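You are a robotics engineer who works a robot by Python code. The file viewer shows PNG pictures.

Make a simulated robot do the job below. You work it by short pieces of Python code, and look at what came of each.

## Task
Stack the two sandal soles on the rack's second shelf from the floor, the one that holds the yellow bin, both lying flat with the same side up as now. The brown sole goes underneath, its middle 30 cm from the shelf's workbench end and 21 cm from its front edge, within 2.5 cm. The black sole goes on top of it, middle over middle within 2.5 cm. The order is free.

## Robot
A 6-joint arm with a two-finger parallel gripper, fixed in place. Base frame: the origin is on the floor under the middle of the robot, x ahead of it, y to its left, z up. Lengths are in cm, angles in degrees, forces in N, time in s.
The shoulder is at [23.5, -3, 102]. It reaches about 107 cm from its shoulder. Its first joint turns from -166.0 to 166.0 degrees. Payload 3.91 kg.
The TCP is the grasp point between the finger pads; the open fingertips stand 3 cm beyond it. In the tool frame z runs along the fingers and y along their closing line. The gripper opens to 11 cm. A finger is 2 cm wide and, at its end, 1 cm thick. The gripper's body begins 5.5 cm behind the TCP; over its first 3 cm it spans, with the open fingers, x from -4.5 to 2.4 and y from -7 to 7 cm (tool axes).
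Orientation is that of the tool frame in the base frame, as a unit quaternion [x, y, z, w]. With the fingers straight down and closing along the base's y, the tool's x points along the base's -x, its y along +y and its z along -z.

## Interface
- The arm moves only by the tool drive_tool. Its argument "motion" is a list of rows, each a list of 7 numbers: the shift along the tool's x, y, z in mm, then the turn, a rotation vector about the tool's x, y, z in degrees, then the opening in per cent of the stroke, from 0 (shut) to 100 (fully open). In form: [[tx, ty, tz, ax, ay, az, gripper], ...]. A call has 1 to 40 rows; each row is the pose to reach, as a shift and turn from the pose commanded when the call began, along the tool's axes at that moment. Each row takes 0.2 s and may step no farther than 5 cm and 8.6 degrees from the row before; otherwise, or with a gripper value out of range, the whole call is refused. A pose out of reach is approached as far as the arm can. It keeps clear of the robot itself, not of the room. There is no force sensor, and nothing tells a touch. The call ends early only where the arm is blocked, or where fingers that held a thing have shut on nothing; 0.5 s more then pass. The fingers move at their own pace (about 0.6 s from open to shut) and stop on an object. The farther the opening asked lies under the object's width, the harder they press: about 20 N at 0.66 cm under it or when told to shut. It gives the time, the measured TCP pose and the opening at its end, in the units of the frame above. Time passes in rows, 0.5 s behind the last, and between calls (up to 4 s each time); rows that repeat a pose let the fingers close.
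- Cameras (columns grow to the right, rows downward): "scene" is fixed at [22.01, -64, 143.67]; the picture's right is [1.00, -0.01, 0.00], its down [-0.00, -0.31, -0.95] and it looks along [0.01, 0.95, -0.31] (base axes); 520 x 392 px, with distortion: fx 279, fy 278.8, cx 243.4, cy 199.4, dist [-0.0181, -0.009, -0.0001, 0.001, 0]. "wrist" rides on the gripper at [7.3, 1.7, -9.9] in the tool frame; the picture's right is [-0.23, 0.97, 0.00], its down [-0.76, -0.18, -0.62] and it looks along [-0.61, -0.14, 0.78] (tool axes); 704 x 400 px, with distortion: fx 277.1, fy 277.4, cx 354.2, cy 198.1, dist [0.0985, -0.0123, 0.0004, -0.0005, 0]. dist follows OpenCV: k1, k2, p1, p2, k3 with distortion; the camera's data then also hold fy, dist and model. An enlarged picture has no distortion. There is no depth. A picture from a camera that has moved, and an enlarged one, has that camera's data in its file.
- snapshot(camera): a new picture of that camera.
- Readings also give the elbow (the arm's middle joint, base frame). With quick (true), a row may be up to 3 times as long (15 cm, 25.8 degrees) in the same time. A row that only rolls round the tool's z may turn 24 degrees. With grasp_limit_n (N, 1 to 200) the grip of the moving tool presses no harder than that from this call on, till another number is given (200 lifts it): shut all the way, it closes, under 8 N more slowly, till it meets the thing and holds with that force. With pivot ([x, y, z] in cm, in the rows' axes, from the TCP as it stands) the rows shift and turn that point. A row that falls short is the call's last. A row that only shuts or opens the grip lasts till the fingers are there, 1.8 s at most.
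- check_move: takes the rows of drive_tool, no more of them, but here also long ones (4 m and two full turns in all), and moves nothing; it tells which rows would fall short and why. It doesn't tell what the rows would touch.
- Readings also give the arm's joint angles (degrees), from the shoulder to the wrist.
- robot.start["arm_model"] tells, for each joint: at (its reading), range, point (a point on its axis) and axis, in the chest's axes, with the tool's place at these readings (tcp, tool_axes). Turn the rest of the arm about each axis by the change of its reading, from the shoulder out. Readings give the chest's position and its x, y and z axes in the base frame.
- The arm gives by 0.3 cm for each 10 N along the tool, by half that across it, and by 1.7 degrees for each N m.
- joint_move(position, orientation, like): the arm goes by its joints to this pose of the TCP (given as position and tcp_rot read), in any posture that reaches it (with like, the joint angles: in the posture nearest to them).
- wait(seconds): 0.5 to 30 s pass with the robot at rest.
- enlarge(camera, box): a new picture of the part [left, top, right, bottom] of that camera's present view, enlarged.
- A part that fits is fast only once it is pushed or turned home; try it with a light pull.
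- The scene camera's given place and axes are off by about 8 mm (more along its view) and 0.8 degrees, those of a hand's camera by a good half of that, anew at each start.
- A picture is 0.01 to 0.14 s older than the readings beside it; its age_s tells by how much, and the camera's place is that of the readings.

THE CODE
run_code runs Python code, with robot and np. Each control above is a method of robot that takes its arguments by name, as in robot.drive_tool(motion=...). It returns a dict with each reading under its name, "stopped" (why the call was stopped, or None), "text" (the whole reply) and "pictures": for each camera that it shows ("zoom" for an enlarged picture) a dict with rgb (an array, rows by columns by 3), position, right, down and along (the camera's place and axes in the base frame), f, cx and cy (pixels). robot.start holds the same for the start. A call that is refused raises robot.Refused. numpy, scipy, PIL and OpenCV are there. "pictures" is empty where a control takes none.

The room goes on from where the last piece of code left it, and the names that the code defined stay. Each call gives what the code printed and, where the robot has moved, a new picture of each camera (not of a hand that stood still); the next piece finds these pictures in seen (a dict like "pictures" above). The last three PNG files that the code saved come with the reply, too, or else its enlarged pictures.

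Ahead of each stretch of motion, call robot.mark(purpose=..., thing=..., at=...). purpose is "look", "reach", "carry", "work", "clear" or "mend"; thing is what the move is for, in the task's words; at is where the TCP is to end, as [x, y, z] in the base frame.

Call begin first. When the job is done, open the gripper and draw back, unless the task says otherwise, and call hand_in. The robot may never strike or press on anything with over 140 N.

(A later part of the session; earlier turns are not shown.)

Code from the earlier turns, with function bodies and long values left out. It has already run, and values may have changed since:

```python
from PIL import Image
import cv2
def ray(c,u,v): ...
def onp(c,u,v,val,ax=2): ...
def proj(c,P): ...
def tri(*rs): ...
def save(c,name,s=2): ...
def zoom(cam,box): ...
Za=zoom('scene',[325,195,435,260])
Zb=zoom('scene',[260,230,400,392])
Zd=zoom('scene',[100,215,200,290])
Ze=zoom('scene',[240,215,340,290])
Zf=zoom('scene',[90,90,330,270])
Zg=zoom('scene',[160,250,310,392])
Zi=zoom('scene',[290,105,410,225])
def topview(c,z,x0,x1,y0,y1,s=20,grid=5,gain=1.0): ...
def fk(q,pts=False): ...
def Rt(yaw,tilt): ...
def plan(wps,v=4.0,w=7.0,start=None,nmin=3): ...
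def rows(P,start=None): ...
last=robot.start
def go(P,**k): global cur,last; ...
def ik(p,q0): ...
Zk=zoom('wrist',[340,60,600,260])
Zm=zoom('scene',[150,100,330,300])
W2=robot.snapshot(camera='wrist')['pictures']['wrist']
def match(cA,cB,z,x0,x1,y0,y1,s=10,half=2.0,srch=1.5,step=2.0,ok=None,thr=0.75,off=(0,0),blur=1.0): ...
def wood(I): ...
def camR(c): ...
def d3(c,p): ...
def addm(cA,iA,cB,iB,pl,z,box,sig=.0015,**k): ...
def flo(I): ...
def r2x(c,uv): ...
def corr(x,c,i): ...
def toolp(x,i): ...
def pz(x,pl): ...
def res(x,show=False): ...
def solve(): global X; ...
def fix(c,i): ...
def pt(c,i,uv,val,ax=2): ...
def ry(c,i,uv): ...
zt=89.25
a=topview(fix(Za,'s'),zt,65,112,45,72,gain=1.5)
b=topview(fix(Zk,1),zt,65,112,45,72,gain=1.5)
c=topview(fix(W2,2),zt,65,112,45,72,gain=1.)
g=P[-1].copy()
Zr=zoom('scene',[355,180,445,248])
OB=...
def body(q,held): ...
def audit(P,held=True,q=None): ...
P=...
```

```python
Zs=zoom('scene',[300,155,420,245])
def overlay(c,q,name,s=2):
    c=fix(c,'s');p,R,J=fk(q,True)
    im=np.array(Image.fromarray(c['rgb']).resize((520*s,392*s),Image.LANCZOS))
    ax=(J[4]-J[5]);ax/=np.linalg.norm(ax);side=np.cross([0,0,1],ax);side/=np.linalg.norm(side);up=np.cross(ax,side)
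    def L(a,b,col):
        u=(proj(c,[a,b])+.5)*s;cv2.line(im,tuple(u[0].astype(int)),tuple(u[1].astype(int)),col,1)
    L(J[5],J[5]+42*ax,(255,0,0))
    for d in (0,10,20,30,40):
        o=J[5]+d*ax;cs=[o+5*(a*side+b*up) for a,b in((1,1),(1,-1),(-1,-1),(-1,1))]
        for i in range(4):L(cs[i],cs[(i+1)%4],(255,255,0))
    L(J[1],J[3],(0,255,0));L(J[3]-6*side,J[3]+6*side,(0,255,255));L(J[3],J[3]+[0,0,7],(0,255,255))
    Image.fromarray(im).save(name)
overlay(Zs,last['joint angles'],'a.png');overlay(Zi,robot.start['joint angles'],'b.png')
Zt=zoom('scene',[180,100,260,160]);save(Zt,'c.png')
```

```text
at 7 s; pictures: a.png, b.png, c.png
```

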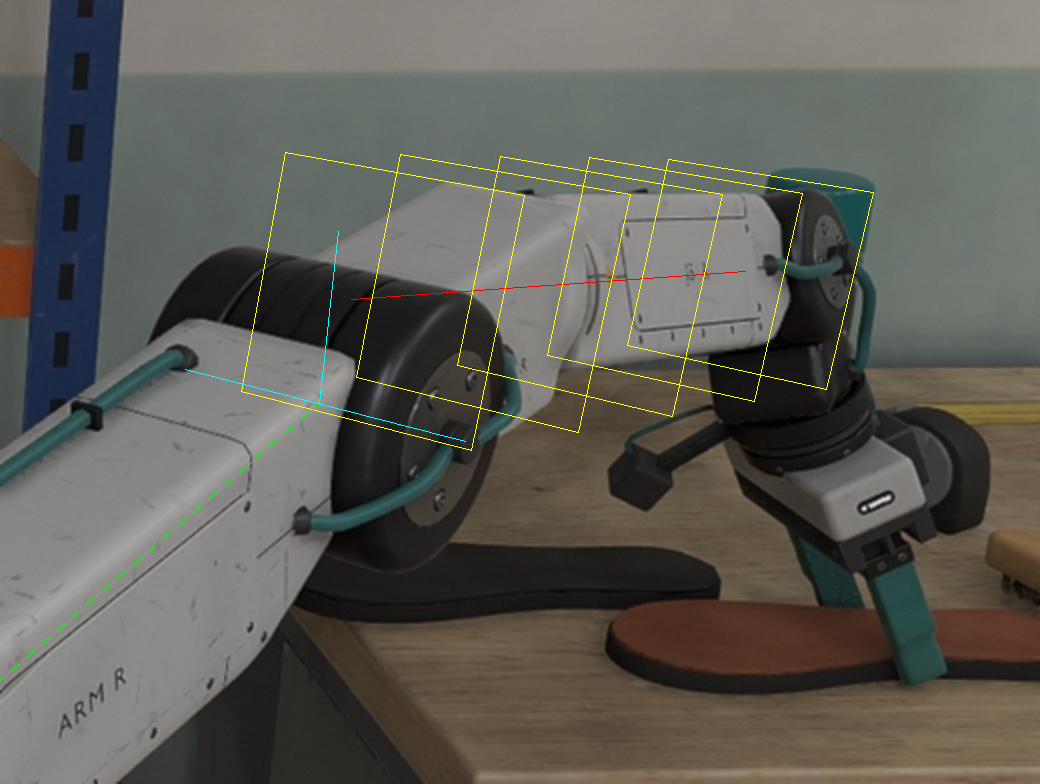

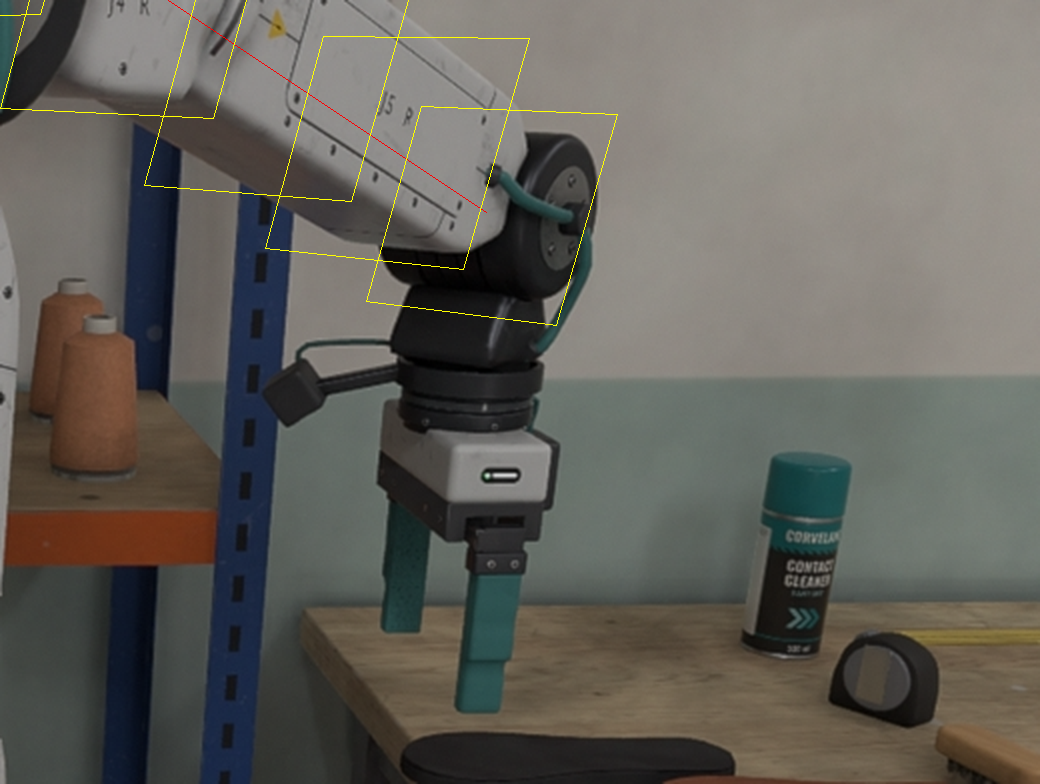

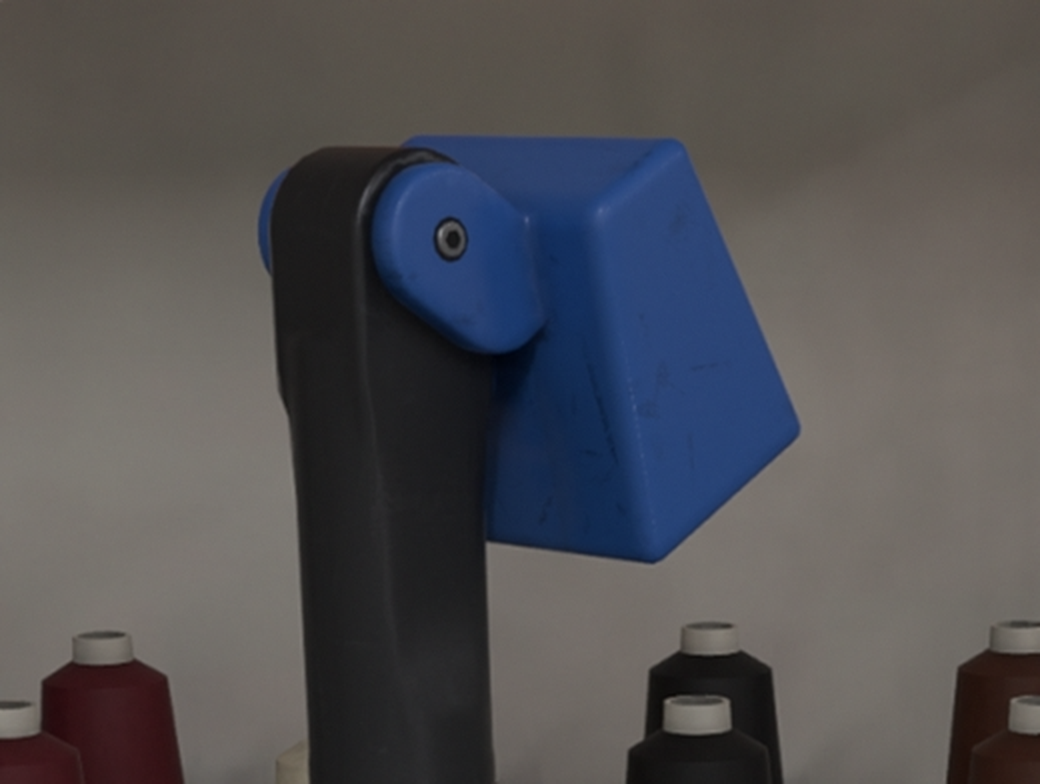

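```python
GT=27;GOFF=(-13.3,11.6,-3.37)
def body(q,held):
    p,R,J=fk(q,True);S=[]
    ax=(J[4]-J[5]);ax/=np.linalg.norm(ax);side=np.cross([0,0,1],ax);side/=np.linalg.norm(side);up=np.cross(ax,side)
    ua=(J[3]-J[1]);ua/=np.linalg.norm(ua);uu=np.cross(ua,side)
    for t in np.linspace(.2,1,14):
        for a in(-1,1):
            for b in(-1,1): S.append((*(J[1]+t*(J[3]-J[1])+5.5*(a*side+b*uu)),0,'upper'))
    for a in np.linspace(0,6.28,20):
        for b in(-6.5,6.5): S.append((*(J[3]+b*side+6.3*(np.cos(a)*ua+np.sin(a)*uu)),0,'elbow'))
    for d in np.linspace(0,42,43):
        for b in(-1,1): S.append((*(J[5]+d*ax+b*side),4.4,'fore'))
    for z in (-17,-13): S.append((*(p+R@[0,0,z]),4.5,'wrist'))
    for x in(-4.5,2.4):
        for y in(-7,0,7):
            for z in(-5.5,-11): S.append((*(p+R@[x,y,z]),0,'hand'))
    S.append((*(p+R@[8.2,1.9,-11]),2.3,'cam'))
    for y in(-5,5): S.append((*(p+R@[1,y,3]),0,'tip'))
    if held:
        for x,w in((0,1),(2,3.6),(6,4.6),(10,4),(14,3.1),(18,3.1),(23,3.1),(24.9,1)):
            for y in(-w,w): S.append((*(p+R@Rt(0,GT).T@[x+GOFF[0],y,GOFF[2]]),0,'sole'))
    return S
OB['upper']=([-45,60,105.4],[55,102,125])
P=plan([[94,53.3,95.5,0,26,0],[84,49,98.5,6,22,0],[62,41,98,32,14,0],[49,41.5,88,58,9,0],[43,48,76,69,8,0]])
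audit(P)
print(robot.check_move(motion=rows(P))['text'])
P2=plan([[39,58,69.5,76,13,0],[34,69,66.5,82,21,0],[25.6,81,65,89,27,0]],start=P[-1])
audit(P2,q=ik(P[-1],[-70,30,0,120,0,20,0])[0])
print(robot.check_move(motion=rows(np.vstack([P,P2])))['text'])
```

```text
[95. 54. 93.  0. 27.  0.] [-42.  69.  31. -20.  62.  49.]  bench/sole 1.4
[94. 53. 95.  0. 26.  0.] [-42.  64.  36. -20.  61.  49.]  bench/sole 4.0
[91. 52. 97.  1. 25.  0.] [-43.  56.  49. -19.  58.  50.]  bench/sole 5.4
[88. 51. 98.  3. 23.  0.] [-43.  49.  60. -18.  54.  49.]  bench/sole 6.1
[84. 49. 98.  6. 22.  0.] [-44.  43.  70. -17.  51.  47.]  bench/sole 6.3
[81. 48. 98.  9. 21.  0.] [-45.  38.  78. -16.  48.  45.]  bench/sole 6.0
[77. 46. 98. 12. 20.  0.] [-45.  34.  86. -15.  45.  42.]  bench/sole 5.8 head/upper 8.6
[74. 44. 98. 16. 18.  0.] [-46.  30.  93. -13.  43.  39.]  bench/sole 5.5 head/upper 7.6
[70. 43. 98. 20. 17.  0.] [-47.  26.  99. -12.  41.  34.]  bench/sole 5.1 head/elbow 7.1
[67. 42. 98. 25. 16.  0.] [-48.  22. 105. -10.  39.  30.]  bench/sole 4.8 head/elbow 6.0
[63. 41. 98. 30. 14.  0.] [-50.  19. 109.  -8.  38.  25.]  bench/sole 4.4 head/elbow 5.6
[59. 41. 97. 36. 13.  0.] [-52.  17. 113.  -6.  38.  20.]  bench/sole 3.5 head/elbow 5.0
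[56. 41. 95. 43. 12.  0.] [-54.  17. 116.  -4.  35.  14.]  bench/sole 4.8 head/elbow 4.5
[53. 41. 93. 49. 10.  0.] [-57.  18. 119.  -3.  33.  10.]  bench/sole 7.9 head/elbow 4.0
[51. 41. 90. 55.  9.  0.] [-59.  20. 121.  -1.  30.   5.]  head/elbow 3.3
[48. 42. 87. 59.  9.  0.] [-61.  22. 123.  -1.  26.   2.]  deck/sole 8.2 head/elbow 2.8
[46. 43. 84. 63.  8.  0.] [-63.  26. 123.  -0.  23.   1.]  post/sole 8.0 deck/sole 6.2 head/elbow 2.0
[45. 44. 81. 66.  8.  0.] [-66.  30. 122.   0.  20.  -0.]  post/sole 6.8 deck/sole 6.3 head/elbow 2.3
[44. 46. 79. 68.  8.  0.] [-68.  34. 120.   0.  19.  -0.]  post/sole 5.7 deck/sole 7.4 head/upper 2.2
[43. 47. 77. 69.  8.  0.] [-69.  36. 118.   0.  18.   0.]  post/sole 5.0 deck/sole 8.3 head/upper 2.5
[43. 48. 76. 69.  8.  0.] [-69.  38. 117.  -0.  17.   0.]  post/sole 4.7 deck/sole 8.8 head/upper 2.7
every row is in reach
[43. 49. 75. 70.  8.  0.] [-70.  39. 116.  -0.  17.   0.]  post/sole 4.5 shelf/sole 8.7 head/elbow 2.8
[42. 51. 73. 71.  9.  0.] [-71.  43. 113.   0.  15.  -0.]  post/sole 4.2 shelf/sole 7.0 head/elbow 2.7
[41. 54. 71. 74. 11.  0.] [-73.  46. 109.   0.  14.  -0.]  post/sole 5.0 shelf/sole 5.4 mast/upper 8.7 head/elbow 2.4
[39. 57. 70. 75. 13.  0.] [-75.  49. 105.   0.  13.  -0.]  post/hand 4.3 upper/fore 8.4 shelf/sole 4.1 mast/upper 8.2 head/elbow 2.3
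[38. 60. 69. 77. 15.  0.] [-77.  52. 101.   0.  12.  -1.]  post/hand 5.5 upper/fore 7.1 shelf/sole 3.3 mast/upper 7.5 head/elbow 2.2
[37. 64. 68. 79. 17.  0.] [-79.  55.  96.   0.  11.  -1.]  post/hand 7.1 upper/fore 6.0 shelf/sole 2.8 mast/upper 6.9 head/elbow 3.1
[35. 67. 67. 81. 20.  0.] [-81.  58.  92.   0.  11.  -1.]  upper/fore 5.0 shelf/sole 2.5 mast/upper 6.4 head/elbow 4.9
[33. 70. 66. 83. 22.  0.] [-82.  61.  87.   1.  11.  -1.]  upper/fore 4.0 shelf/sole 2.3 mast/upper 5.8 head/elbow 7.0
[32. 73. 66. 84. 23.  0.] [-84.  63.  82.   1.  12.  -1.]  upper/fore 3.2 shelf/sole 2.1 mast/upper 5.2
[29. 76. 65. 86. 25.  0.] [-86.  66.  76.   1.  13.  -1.]  upper/fore 2.7 shelf/sole 2.0 mast/upper 4.6
[28. 79. 65. 88. 26.  0.] [-87.  69.  71.   1.  14.  -1.]  upper/fore 2.4 shelf/sole 2.0 mast/upper 4.1
[26. 80. 65. 89. 27.  0.] [-88.  71.  67.   1.  16.  -1.]  upper/fore 2.3 shelf/sole 2.0 mast/upper 3.8
[26. 81. 65. 89. 27.  0.] [-89.  72.  65.   1.  16.  -1.]  upper/fore 2.3 shelf/sole 2.0 mast/upper 3.6
every row is in reach
at 7 s; pictures: scene, wrist
```

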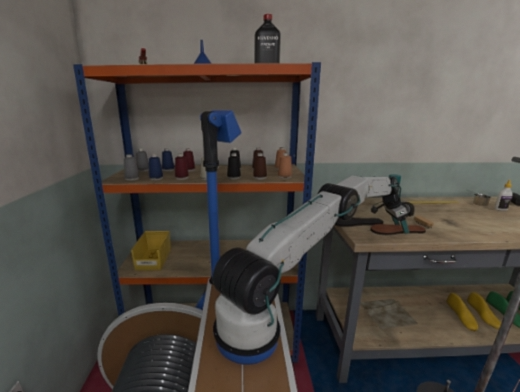

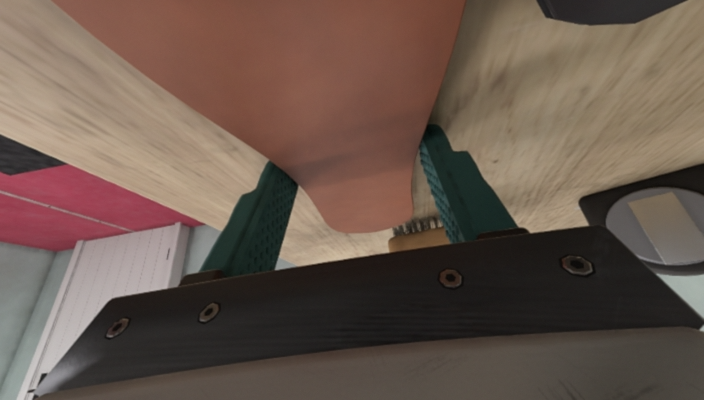

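```python
P=plan([[94.5,53.5,95,0,26.5,0],[89,51,98,3,24,0]],v=3.5)
robot.mark(purpose='carry',thing='brown sole',at=[24.6,82.1,63.0])
r4=go(P)
Zu=zoom('scene',[345,180,435,248]);save(Zu,'c.png')
```

```text
time_s: 9.1
position: [89.03, 50.81, 98.04]
tcp_rot: [-0.025, 0.978, 0.003, 0.206]
width: 6.62
joint angles: [-43.1, 51.2, 0.0, 56.2, -18.6, 55.5, 48.6]
elbow: [50.05, 21.81, 125.56]
joints allow a turn about the tool's z of: [120.0, -220.0]
chest position: [23.57, 0.05, 102.01]
chest axes: [[1.0, 0.0, -0.0001], [0.0, 1.0, -0.0001], [0.0001, 0.0001, 1.0]]
cmd [89. 51. 98.  3. 24.  0.] rot err [-0.26  0.2  -0.13]
at 9 s; pictures: scene, wrist, c.png
```

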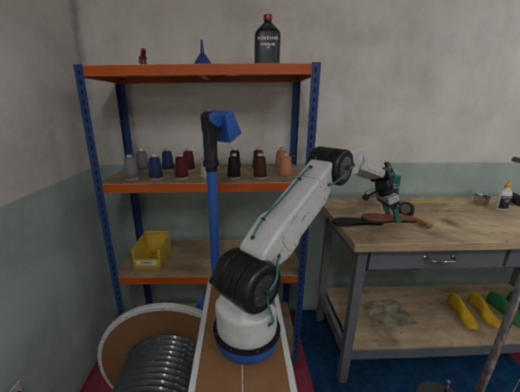

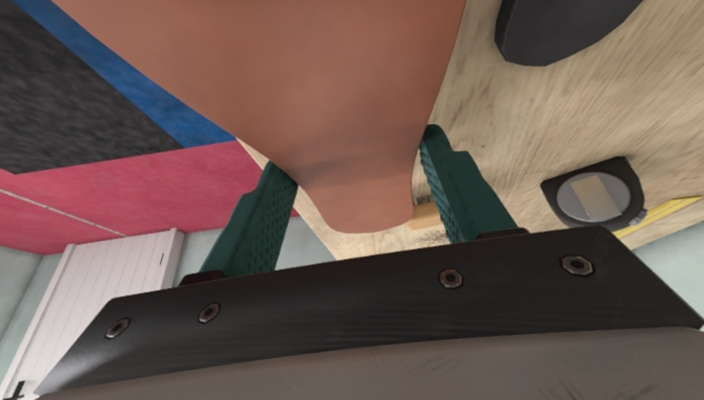

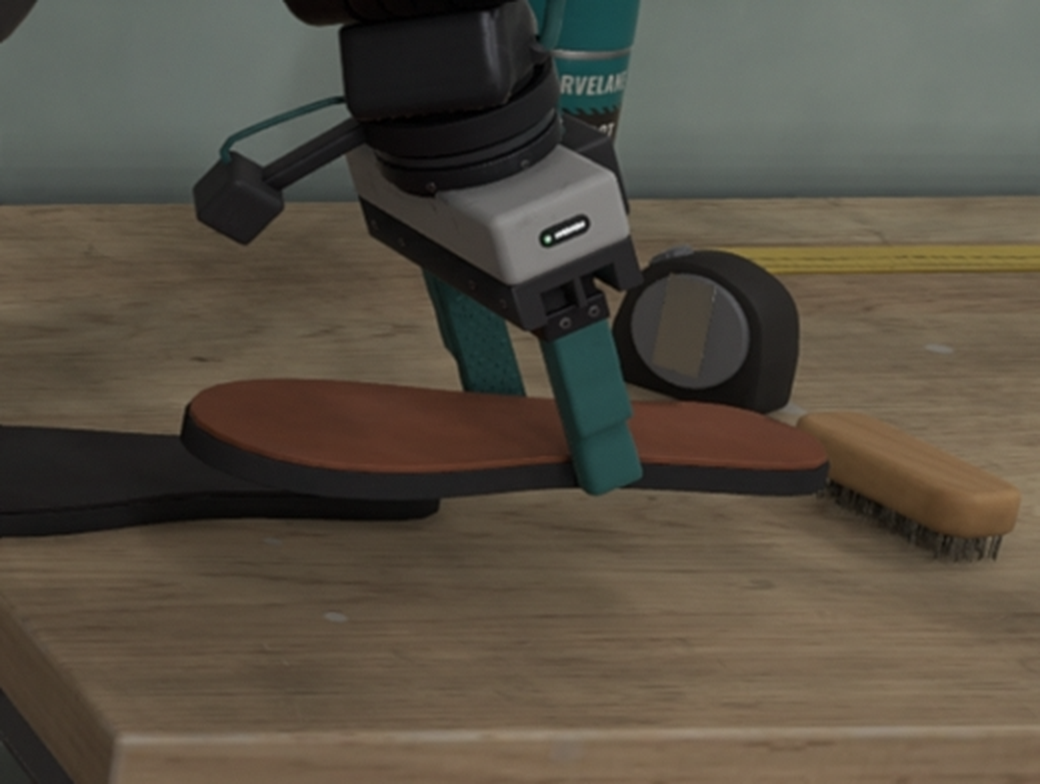

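```python
P=plan([[62,41,98,32,14,0],[49.5,41.5,88,58,9,0],[43.5,47.5,76.5,68.5,8,0]],v=3.8)
audit(P)
ck=robot.check_move(motion=rows(P))['text'];print(ck)
assert 'every row is in reach' in ck
robot.mark(purpose='carry',thing='brown sole',at=[24.6,82.1,63.0])
r5=go(P)
Zv=zoom('scene',[180,100,330,300]);save(Zv,'c.png')
Zw=zoom('wrist',[420,0,704,230]);save(Zw,'b.png')
Zx=zoom('wrist',[0,0,300,300]);save(Zx,'a.png')
```

```text
[88. 50. 98.  4. 24.  0.] [-43.  49.  61. -18.  53.  48.]  bench/sole 6.1
[85. 49. 98.  6. 23.  0.] [-44.  44.  69. -18.  50.  47.]  bench/sole 5.9
[82. 47. 98.  8. 21.  0.] [-44.  39.  78. -17.  47.  46.]  bench/sole 5.7
[78. 45. 98. 11. 20.  0.] [-44.  34.  86. -16.  44.  43.]  bench/sole 5.4 head/upper 8.9
[75. 44. 98. 15. 19.  0.] [-45.  30.  92. -14.  42.  39.]  bench/sole 5.2 head/upper 7.9
[71. 43. 98. 19. 18.  0.] [-46.  26.  99. -12.  40.  35.]  bench/sole 4.9 head/upper 7.4
[68. 42. 98. 24. 16.  0.] [-47.  23. 104. -10.  39.  31.]  bench/sole 4.7 head/elbow 6.2
[64. 41. 98. 29. 15.  0.] [-49.  20. 108.  -8.  38.  26.]  bench/sole 4.4 head/elbow 5.7
[60. 41. 98. 35. 13.  0.] [-52.  17. 112.  -6.  38.  21.]  bench/sole 3.8 head/elbow 5.1
[57. 41. 96. 42. 12.  0.] [-54.  17. 115.  -4.  36.  15.]  bench/sole 4.1 head/elbow 4.7
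[54. 41. 93. 48. 11.  0.] [-56.  18. 118.  -3.  33.  10.]  bench/sole 7.0 head/elbow 4.1
[52. 41. 91. 54. 10.  0.] [-58.  20. 121.  -1.  30.   5.]  head/elbow 3.5
[49. 42. 88. 59.  9.  0.] [-60.  22. 123.  -1.  27.   2.]  deck/sole 9.0 head/elbow 3.0
[47. 42. 85. 62.  9.  0.] [-63.  25. 123.  -0.  23.   0.]  post/sole 8.3 deck/sole 6.8 head/elbow 2.3
[45. 44. 82. 65.  8.  0.] [-65.  29. 122.   0.  21.  -0.]  post/sole 6.9 deck/sole 6.4 head/elbow 2.4
[44. 46. 79. 67.  8.  0.] [-67.  33. 120.   0.  19.  -1.]  post/sole 5.8 deck/sole 7.2 head/upper 2.4
[44. 47. 77. 68.  8.  0.] [-68.  36. 118.   0.  18.  -0.]  post/sole 5.0 deck/sole 8.1 head/upper 2.6
[44. 48. 76. 68.  8.  0.] [-68.  37. 118.   0.  17.  -0.]  post/sole 4.7 deck/sole 8.5 head/upper 2.7
every row is in reach
time_s: 13.1
position: [43.4, 47.37, 76.46]
tcp_rot: [-0.561, 0.825, 0.04, 0.055]
width: 6.62
joint angles: [-68.3, 37.1, 0.0, 117.5, 0.7, 17.6, -0.7]
elbow: [34.27, 24.3, 133.83]
joints allow a turn about the tool's z of: [170.0, -170.0]
chest position: [23.57, 0.05, 102.01]
chest axes: [[1.0, 0.0, -0.0001], [0.0, 1.0, -0.0002], [0.0001, 0.0002, 1.0]]
cmd [43.5 47.5 76.5 68.5  8.   0. ] rot err [-0.1   0.3  -0.05]
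at 13 s; pictures: scene, wrist, c.png, b.png, a.png
```

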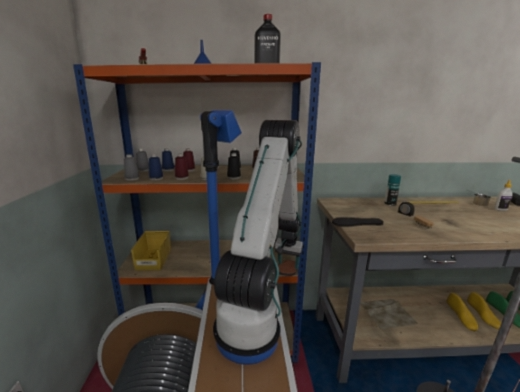

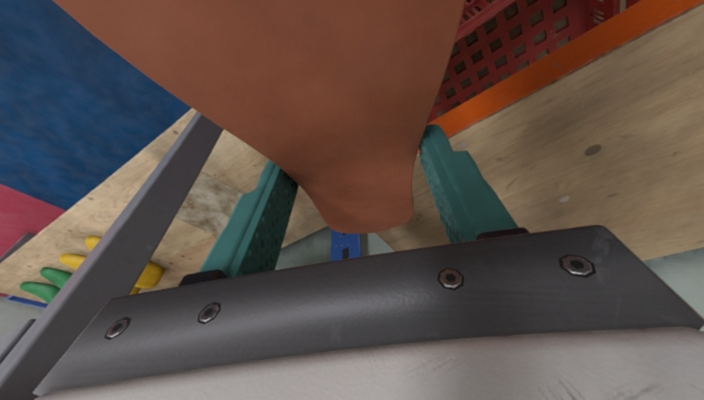

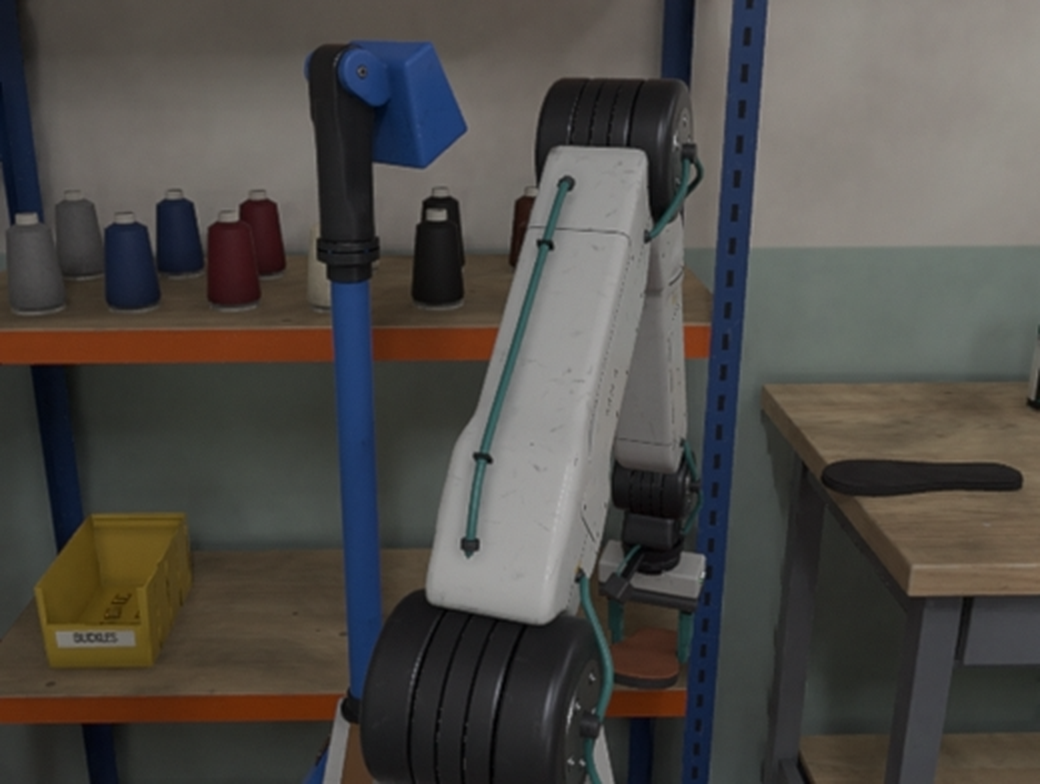

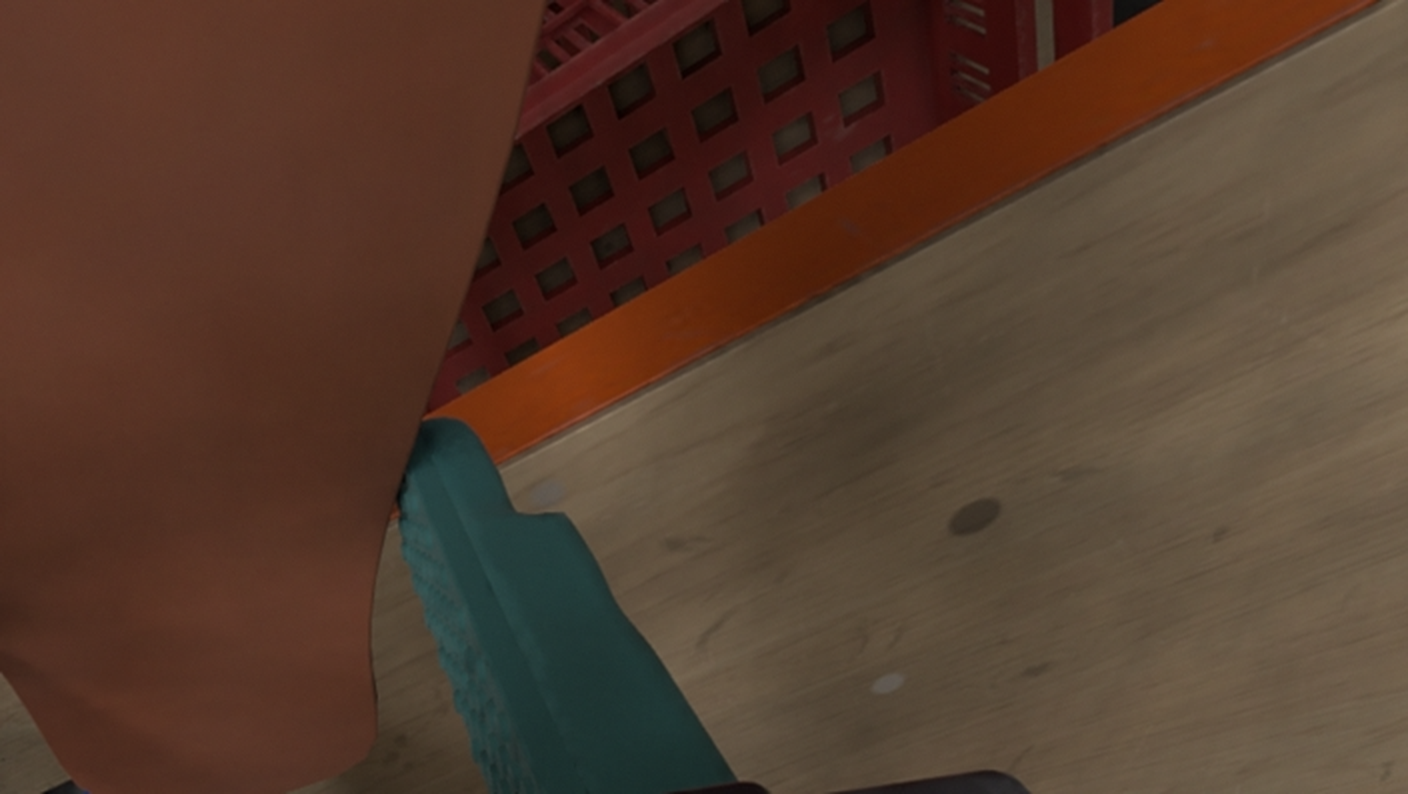

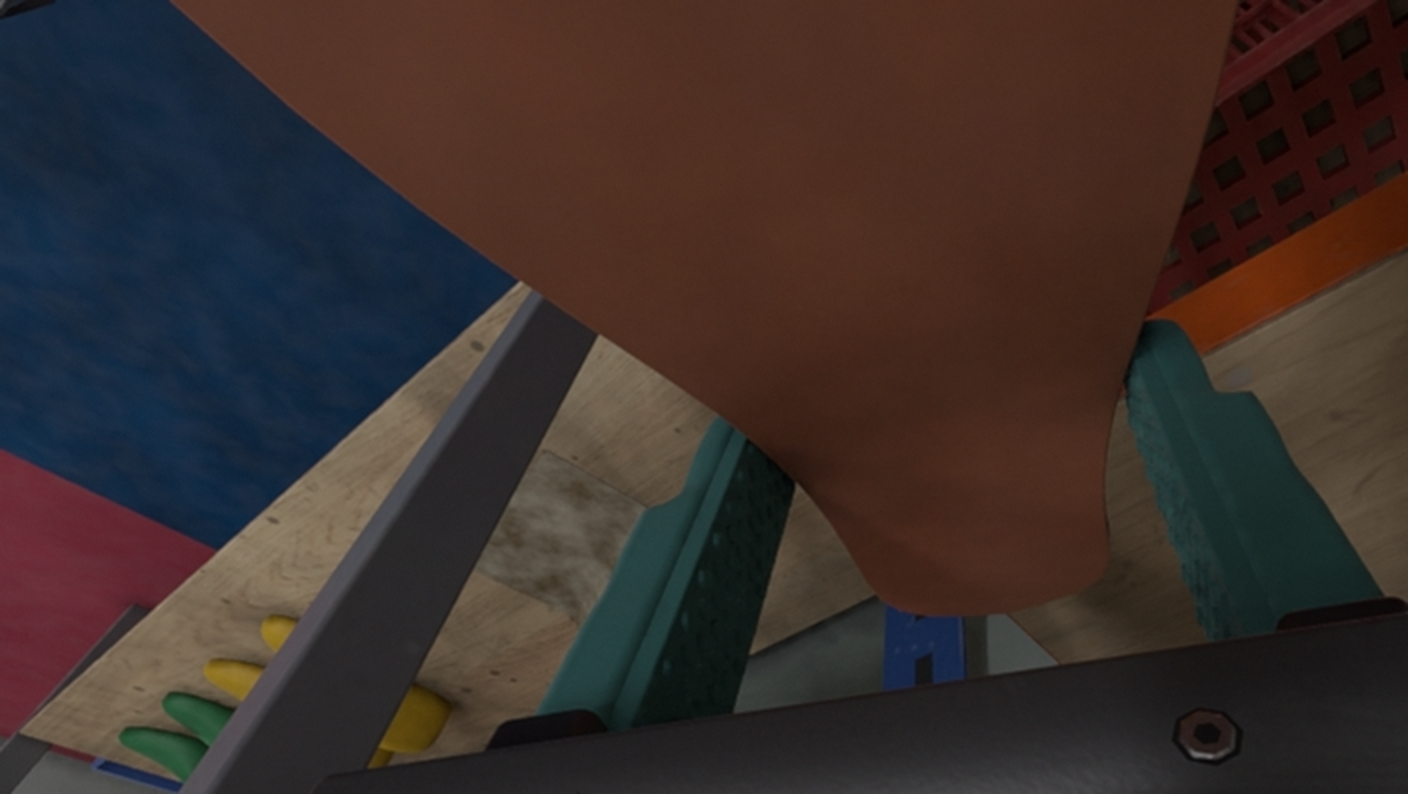

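```python
W5=seen['wrist']
for z in (59,59.5,60,60.5):
    print(z,'wrist top edge',pt(Zw,5,(505,469),z),pt(Zw,5,(950,233),z),pt(Zw,5,(1390,6),z),'scene',pt(Ze,'s',(598,635),z),pt(Ze,'s',(430,636),z),pt(Zd,'s',(1030,642),z),'end',pt(Zx,5,(1008,614),z),pt(Zx,5,(1057,661),z))
for z in (54,54.5,55,55.5):
    print(z,'wrist low edge',pt(Zw,5,(440,409),z),pt(Zw,5,(1165,0),z),'scene',pt(Ze,'s',(590,707),z),pt(Zd,'s',(1030,712),z))
print('post',pt(Zx,5,(885,650),60,1),pt(Zx,5,(964,650),60,1))
Zy=zoom('scene',[160,230,230,285])
a=topview(fix(W5,5),59.8,-15,60,55,105,s=14,gain=1.2);b=np.maximum(topview(fix(Ze,'s'),59.8,-15,60,55,105,s=14,gain=1.8),topview(fix(Zy,'s'),59.8,-15,60,55,105,s=14,gain=1.8))
Image.fromarray(np.vstack([a,b])).save('a.png')
```

```text
59 wrist top edge [39.63 61.32 59.  ] [27.49 61.24 59.  ] [18.71 61.35 59.  ] scene [51.39 61.21 59.  ] [42.95 61.32 59.  ] [ 0.08 61.3  59.  ] end [55.05 71.   59.  ] [55.16 76.85 59.  ]
59.5 wrist top edge [39.62 60.91 59.5 ] [27.71 60.84 59.5 ] [19.1  60.94 59.5 ] scene [51.21 60.48 59.5 ] [42.83 60.58 59.5 ] [ 0.21 60.56 59.5 ] end [54.74 70.41 59.5 ] [54.84 76.14 59.5 ]
60 wrist top edge [39.6 60.5 60. ] [27.93 60.43 60.  ] [19.49 60.53 60.  ] scene [51.04 59.74 60.  ] [42.71 59.85 60.  ] [ 0.34 59.83 60.  ] end [54.42 69.81 60.  ] [54.53 75.43 60.  ]
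60.5 wrist top edge [39.59 60.1  60.5 ] [28.15 60.03 60.5 ] [19.89 60.13 60.5 ] scene [50.87 59.01 60.5 ] [42.58 59.12 60.5 ] [ 0.47 59.1  60.5 ] end [54.11 69.22 60.5 ] [54.21 74.72 60.5 ]
54 wrist low edge [40.73 61.64 54.  ] [19.88 61.64 54.  ] scene [51.46 62.26 54.  ] [-0.37 62.47 54.  ]
54.5 wrist low edge [40.69 61.29 54.5 ] [20.19 61.3  54.5 ] scene [51.3  61.56 54.5 ] [-0.25 61.77 54.5 ]
55 wrist low edge [40.66 60.95 55.  ] [20.5  60.95 55.  ] scene [51.14 60.86 55.  ] [-0.12 61.07 55.  ]
55.5 wrist low edge [40.63 60.6  55.5 ] [20.81 60.61 55.5 ] scene [50.97 60.16 55.5 ] [ 0.   60.37 55.5 ]
post [54.85 60.   67.44] [51.16 60.   68.97]
at 13 s; pictures: a.png
```

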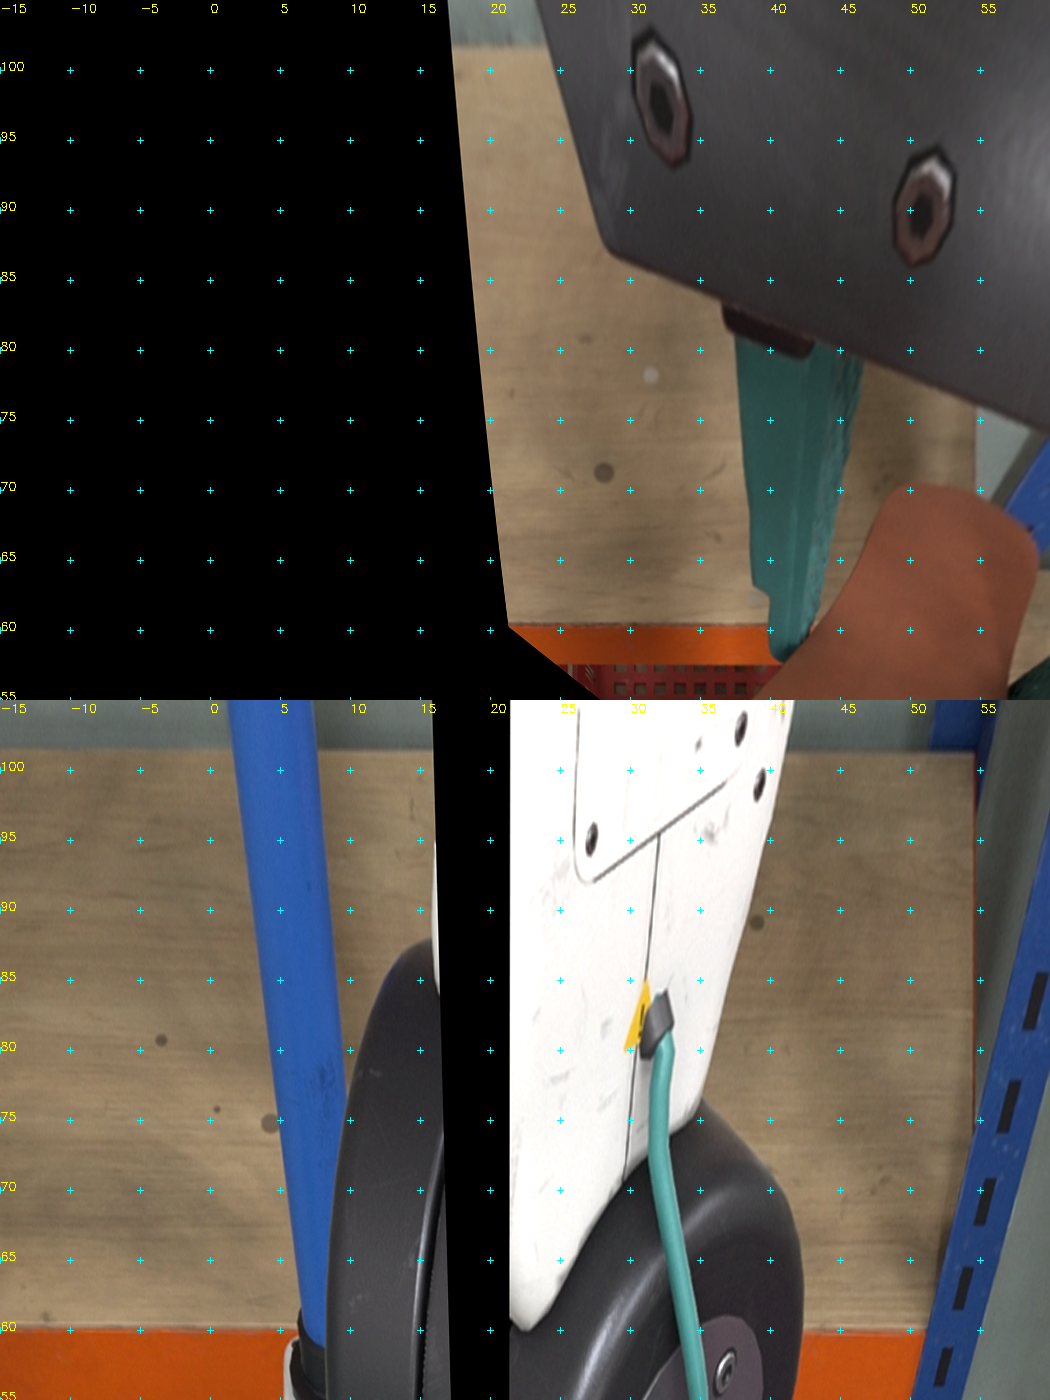

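```python
Z5=zoom('wrist',[500,90,704,260])
P=plan([[39,58,70,76,13,0],[34,69,66.7,82,21,0],[25.4,82,64.7,89.5,27,0]],v=3.3)
audit(P)
ck=robot.check_move(motion=rows(P))['text'];print(ck)
assert 'every row is in reach' in ck
robot.mark(purpose='carry',thing='brown sole',at=[24.8,82.7,63.0])
r6=go(P)
Z6s=zoom('scene',[180,150,330,300]);save(Z6s,'c.png')
Z6r=zoom('wrist',[420,0,704,230]);save(Z6r,'b.png')
Z6l=zoom('wrist',[0,0,300,260]);save(Z6l,'a.png')
```

```text
[43. 48. 76. 69.  8.  0.] [-69.  38. 116.   0.  17.  -0.]  post/sole 4.3 head/upper 2.8
[42. 50. 74. 71.  9.  0.] [-71.  41. 114.   0.  16.  -0.]  post/sole 4.2 shelf/sole 7.9 head/elbow 2.7
[41. 53. 73. 73. 10.  0.] [-72.  44. 111.   0.  15.  -0.]  post/sole 4.4 shelf/sole 6.4 mast/upper 9.0 head/elbow 2.6
[40. 56. 71. 74. 12.  0.] [-74.  47. 107.   0.  14.  -0.]  post/hand 4.6 upper/fore 9.0 shelf/sole 5.2 mast/upper 8.5 head/elbow 2.3
[39. 58. 70. 76. 13.  0.] [-76.  50. 104.   0.  13.  -0.]  post/hand 4.6 upper/fore 7.8 shelf/sole 4.2 mast/upper 7.9 head/elbow 2.0
[38. 61. 69. 78. 15.  0.] [-78.  53. 100.   0.  12.  -1.]  post/hand 5.9 upper/fore 6.7 shelf/sole 3.6 mast/upper 7.4 head/elbow 2.1
[36. 64. 68. 79. 17.  0.] [-79.  55.  96.   0.  11.  -1.]  post/hand 7.3 upper/fore 5.8 shelf/sole 3.1 mast/upper 6.9 head/elbow 2.9
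[35. 67. 67. 81. 20.  0.] [-81.  58.  92.   0.  11.  -1.]  upper/fore 4.9 shelf/sole 2.8 mast/upper 6.4 head/elbow 4.6
[34. 70. 67. 82. 21.  0.] [-82.  60.  88.   1.  11.  -1.]  upper/fore 4.1 shelf/sole 2.5 mast/upper 5.9 head/elbow 6.5
[32. 72. 66. 84. 23.  0.] [-83.  63.  83.   1.  12.  -1.]  upper/fore 3.4 shelf/sole 2.2 mast/upper 5.4 head/elbow 8.5
[30. 75. 66. 85. 24.  0.] [-85.  65.  78.   1.  13.  -1.]  upper/fore 2.8 shelf/sole 2.0 mast/upper 4.9
[29. 78. 65. 87. 25.  0.] [-86.  68.  73.   1.  14.  -2.]  upper/fore 2.5 shelf/sole 1.9 mast/upper 4.4
[27. 80. 65. 88. 26.  0.] [-87.  71.  67.   1.  16.  -2.]  upper/fore 2.4 shelf/sole 1.8 mast/upper 4.0
[26. 81. 65. 89. 27.  0.] [-88.  72.  64.   1.  17.  -2.]  upper/fore 2.4 shelf/sole 1.7 mast/upper 3.7
[25. 82. 65. 90. 27.  0.] [-89.  73.  62.   1.  18.  -2.]  upper/fore 2.4 shelf/sole 1.7 mast/upper 3.6
every row is in reach
time_s: 16.4
position: [25.35, 81.98, 64.61]
tcp_rot: [-0.685, 0.689, 0.166, 0.166]
width: 0.0
joint angles: [-88.6, 73.1, 0.0, 62.1, 1.7, 17.7, -2.5]
elbow: [24.72, 39.13, 110.83]
joints allow a turn about the tool's z of: [170.0, -170.0]
chest position: [23.57, 0.05, 102.01]
chest axes: [[1.0, -0.0001, -0.0001], [0.0001, 1.0, -0.0002], [0.0001, 0.0002, 1.0]]
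stopped in row 15: the held thing left the tool; the commanded pose is now the measured one
cmd [25.4 82.  64.7 89.5 27.   0. ] rot err [0.17 0.07 0.18]
at 16 s; pictures: scene, wrist, c.png, b.png, a.png
```

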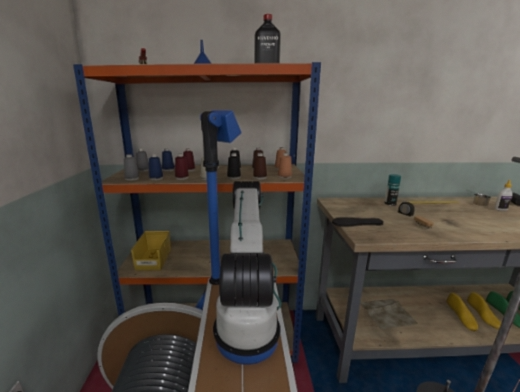

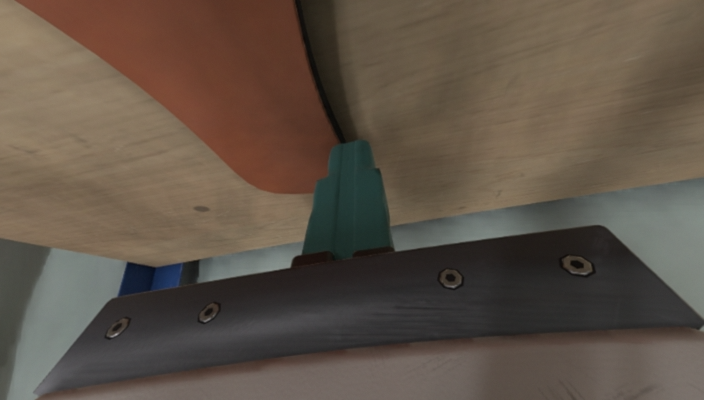

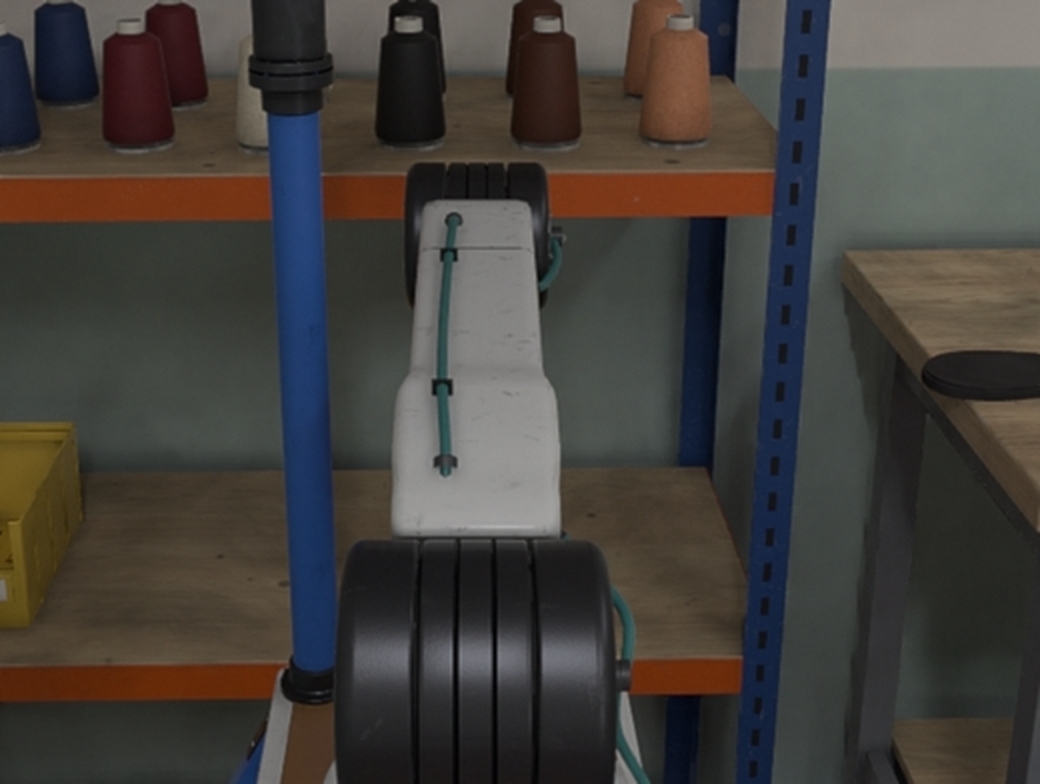

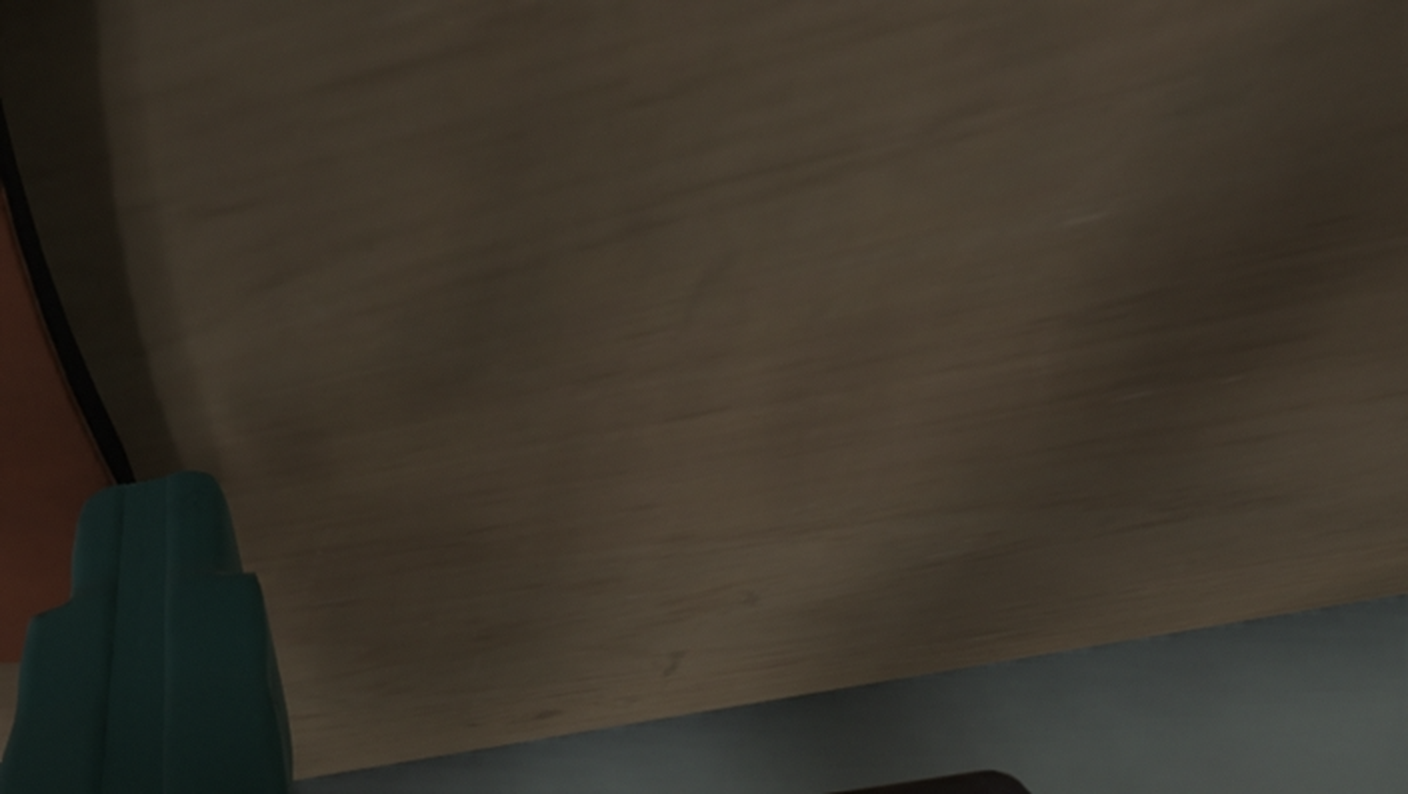

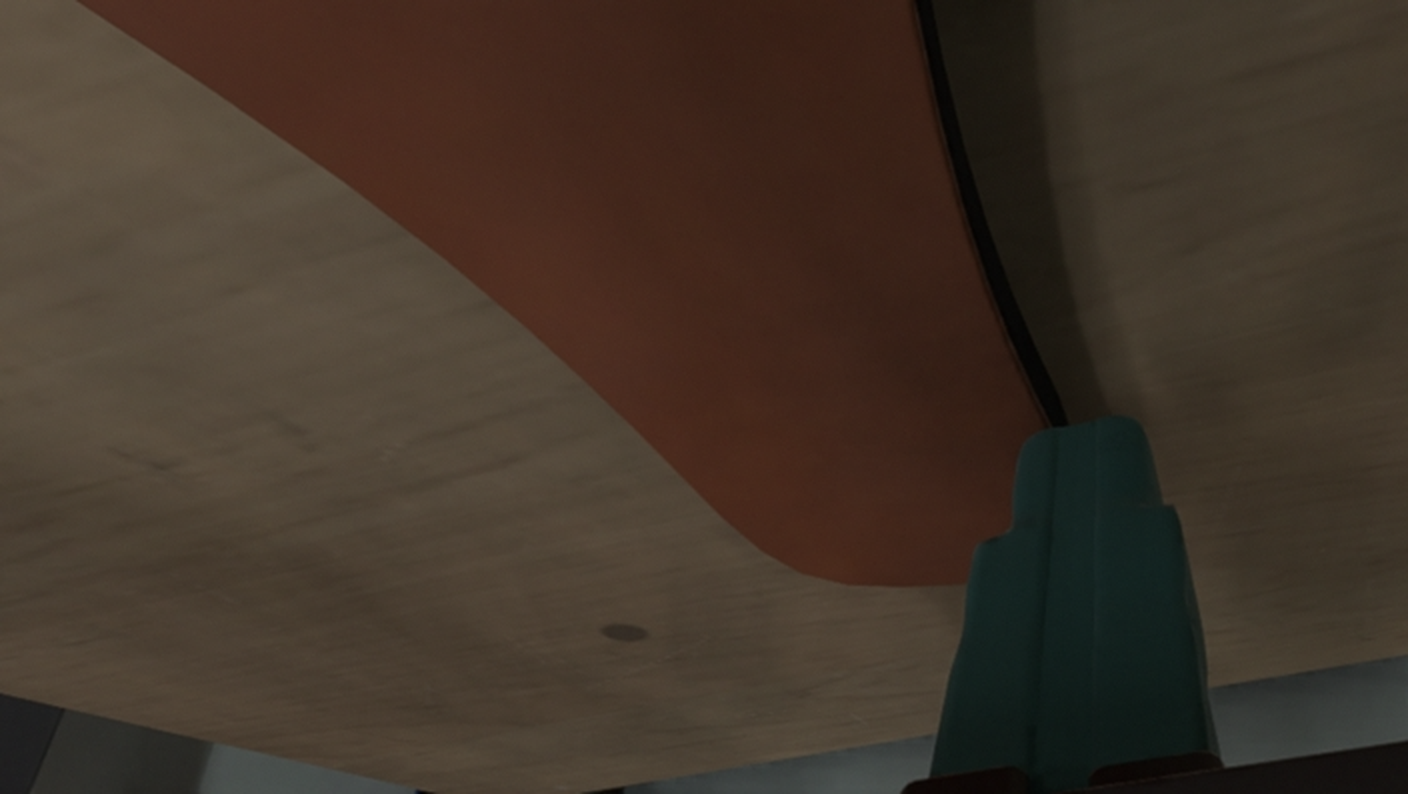

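```python
W6=seen['wrist']
print('knot',tri(ry(Z6l,6,(625,633)),ry(Ze,'s',(297,352))))
Z6m=zoom('wrist',[300,0,560,230])
a=topview(fix(Z5,5),59.5,5,55,70,105,s=20,gain=2.0);b=topview(fix(W6,6),59.5,5,55,70,105,s=20,gain=1.6)
Image.fromarray(np.vstack([a,b])).save('a.png')
for nm,A,i,B,j in (('5-6',Z5,5,W6,6),('5-6m',Z5,5,Z6m,6),('5-6l',Z5,5,Z6l,6),('s-6l',Ze,'s',Z6l,6),('s-6r',Zy,'s',Z6r,6)):
    a=fix(A,i);b=fix(B,j)
    M=match(a,b,59.5,-10,57,68,104,half=1.5,thr=.7,step=1.5,ok=lambda I:((I[...,1]>0.72*I[...,0])&(I[...,0]>I[...,1])&(I[...,2]<0.92*I[...,0])).mean()>0.99)
    print(nm,len(M))
    for pa,pb,m in M[::max(1,len(M)//8)]: print('  ',pa[:2],(pb-pa)[:2],round(m,2),tri((a['position'],d3(a,pa)),(b['position'],d3(b,pb)))[0])
```

```text
knot (array([39.04, 89.46, 59.64]), [np.float64(0.02782198831519406), np.float64(0.027821988315190675)])
5-6 42
   [17.  99.5] [-0.12 -0.2 ] 0.93 [ 16.53 100.77  58.96]
   [20. 98.] [-0.11 -0.21] 0.84 [19.76 98.74 59.15]
   [21.5 96.5] [-0.09 -0.23] 0.89 [21.35 97.   59.24]
   [17.  93.5] [-0.06 -0.22] 0.73 [16.58 94.51 58.97]
   [20. 92.] [-0.18 -0.22] 0.84 [19.6  93.06 58.91]
   [18.5 89. ] [-0.16 -0.23] 0.82 [18.1  89.8  58.99]
   [21.5 87.5] [-0.21 -0.24] 0.74 [21.23 88.07 59.09]
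   [20.  84.5] [-0.13 -0.26] 0.77 [19.92 84.44 59.45]
   [21.5 81.5] [-0.1  -0.25] 0.83 [21.49 81.28 59.56]
5-6m 43
   [17.  99.5] [-0.14 -0.11] 0.97 [ 16.55 100.7   59.  ]
   [18.5 98. ] [-0.14 -0.13] 0.88 [18.13 99.05 59.04]
   [20.  96.5] [-0.16 -0.13] 0.86 [19.69 97.43 59.07]
   [21.5 95. ] [-0.09 -0.18] 0.89 [21.35 95.46 59.25]
   [18.5 92. ] [-0.2  -0.17] 0.84 [17.88 93.53 58.7 ]
   [21.5 90.5] [-0.12 -0.2 ] 0.84 [21.32 90.96 59.21]
   [20.  87.5] [-0.2  -0.22] 0.8 [19.66 88.15 59.05]
   [18.5 84.5] [-0.21 -0.22] 0.74 [18.38 84.42 59.47]
   [21.5 83. ] [-0.09 -0.24] 0.75 [21.47 82.87 59.5 ]
5-6l 6
   [21.5 99.5] [-0.08 -0.15] 0.78 [21.37 99.94 59.3 ]
   [21.5 98. ] [-0.08 -0.17] 0.89 [21.37 98.43 59.29]
   [21.5 96.5] [-0.07 -0.18] 0.9 [21.37 96.91 59.28]
   [21.5 95. ] [-0.06 -0.19] 0.85 [21.4  95.32 59.31]
   [21.5 93.5] [-0.07 -0.2 ] 0.81 [21.37 93.87 59.28]
   [23.  81.5] [-0.29 -0.26] 0.78 [22.81 81.6  59.3 ]
s-6l 75
   [44.  99.5] [0.29 0.24] 0.82 [43.96 99.28 59.64]
   [51.5 98. ] [0.22 0.17] 0.78 [51.48 97.93 59.57]
   [45.5 95. ] [0.25 0.12] 0.88 [45.47 94.82 59.62]
   [48.5 93.5] [0.26 0.11] 0.89 [48.47 93.34 59.6 ]
   [51.5 92. ] [0.3  0.09] 0.85 [51.47 91.84 59.61]
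   [42.5 89. ] [0.18 0.08] 0.83 [42.48 88.89 59.58]
   [44.  87.5] [0.16 0.04] 0.86 [43.99 87.4  59.57]
   [47. 86.] [0.19 0.02] 0.81 [46.98 85.89 59.58]
   [42.5 83. ] [ 0.2 -0. ] 0.89 [42.48 82.86 59.6 ]
s-6r 14
   [11.  99.5] [-0.22  0.42] 0.82 [11.04 99.27 59.68]
   [12.5 99.5] [-0.14  0.41] 0.86 [12.53 99.37 59.63]
   [11. 98.] [-0.34  0.4 ] 0.85 [11.05 97.54 59.79]
   [12.5 98. ] [-0.19  0.39] 0.88 [12.53 97.79 59.67]
   [11.  96.5] [-0.27  0.34] 0.77 [11.03 96.19 59.71]
   [12.5 96.5] [-0.13  0.34] 0.87 [12.52 96.42 59.61]
   [11. 95.] [-0.18  0.3 ] 0.85 [11.02 94.88 59.63]
   [12.5 95. ] [-0.17  0.28] 0.89 [12.52 94.83 59.64]
   [11.  93.5] [-0.19  0.26] 0.82 [11.02 93.36 59.63]
   [12.5 93.5] [-0.18  0.25] 0.87 [12.52 93.33 59.65]
   [11. 92.] [-0.15  0.19] 0.84 [11.01 91.91 59.6 ]
   [12.5 92. ] [-0.16  0.19] 0.88 [12.51 91.85 59.63]
   [11.  90.5] [-0.21  0.16] 0.82 [11.02 90.3  59.65]
   [12.5 90.5] [-0.18  0.17] 0.85 [12.51 90.3  59.65]
at 16 s; pictures: a.png
```

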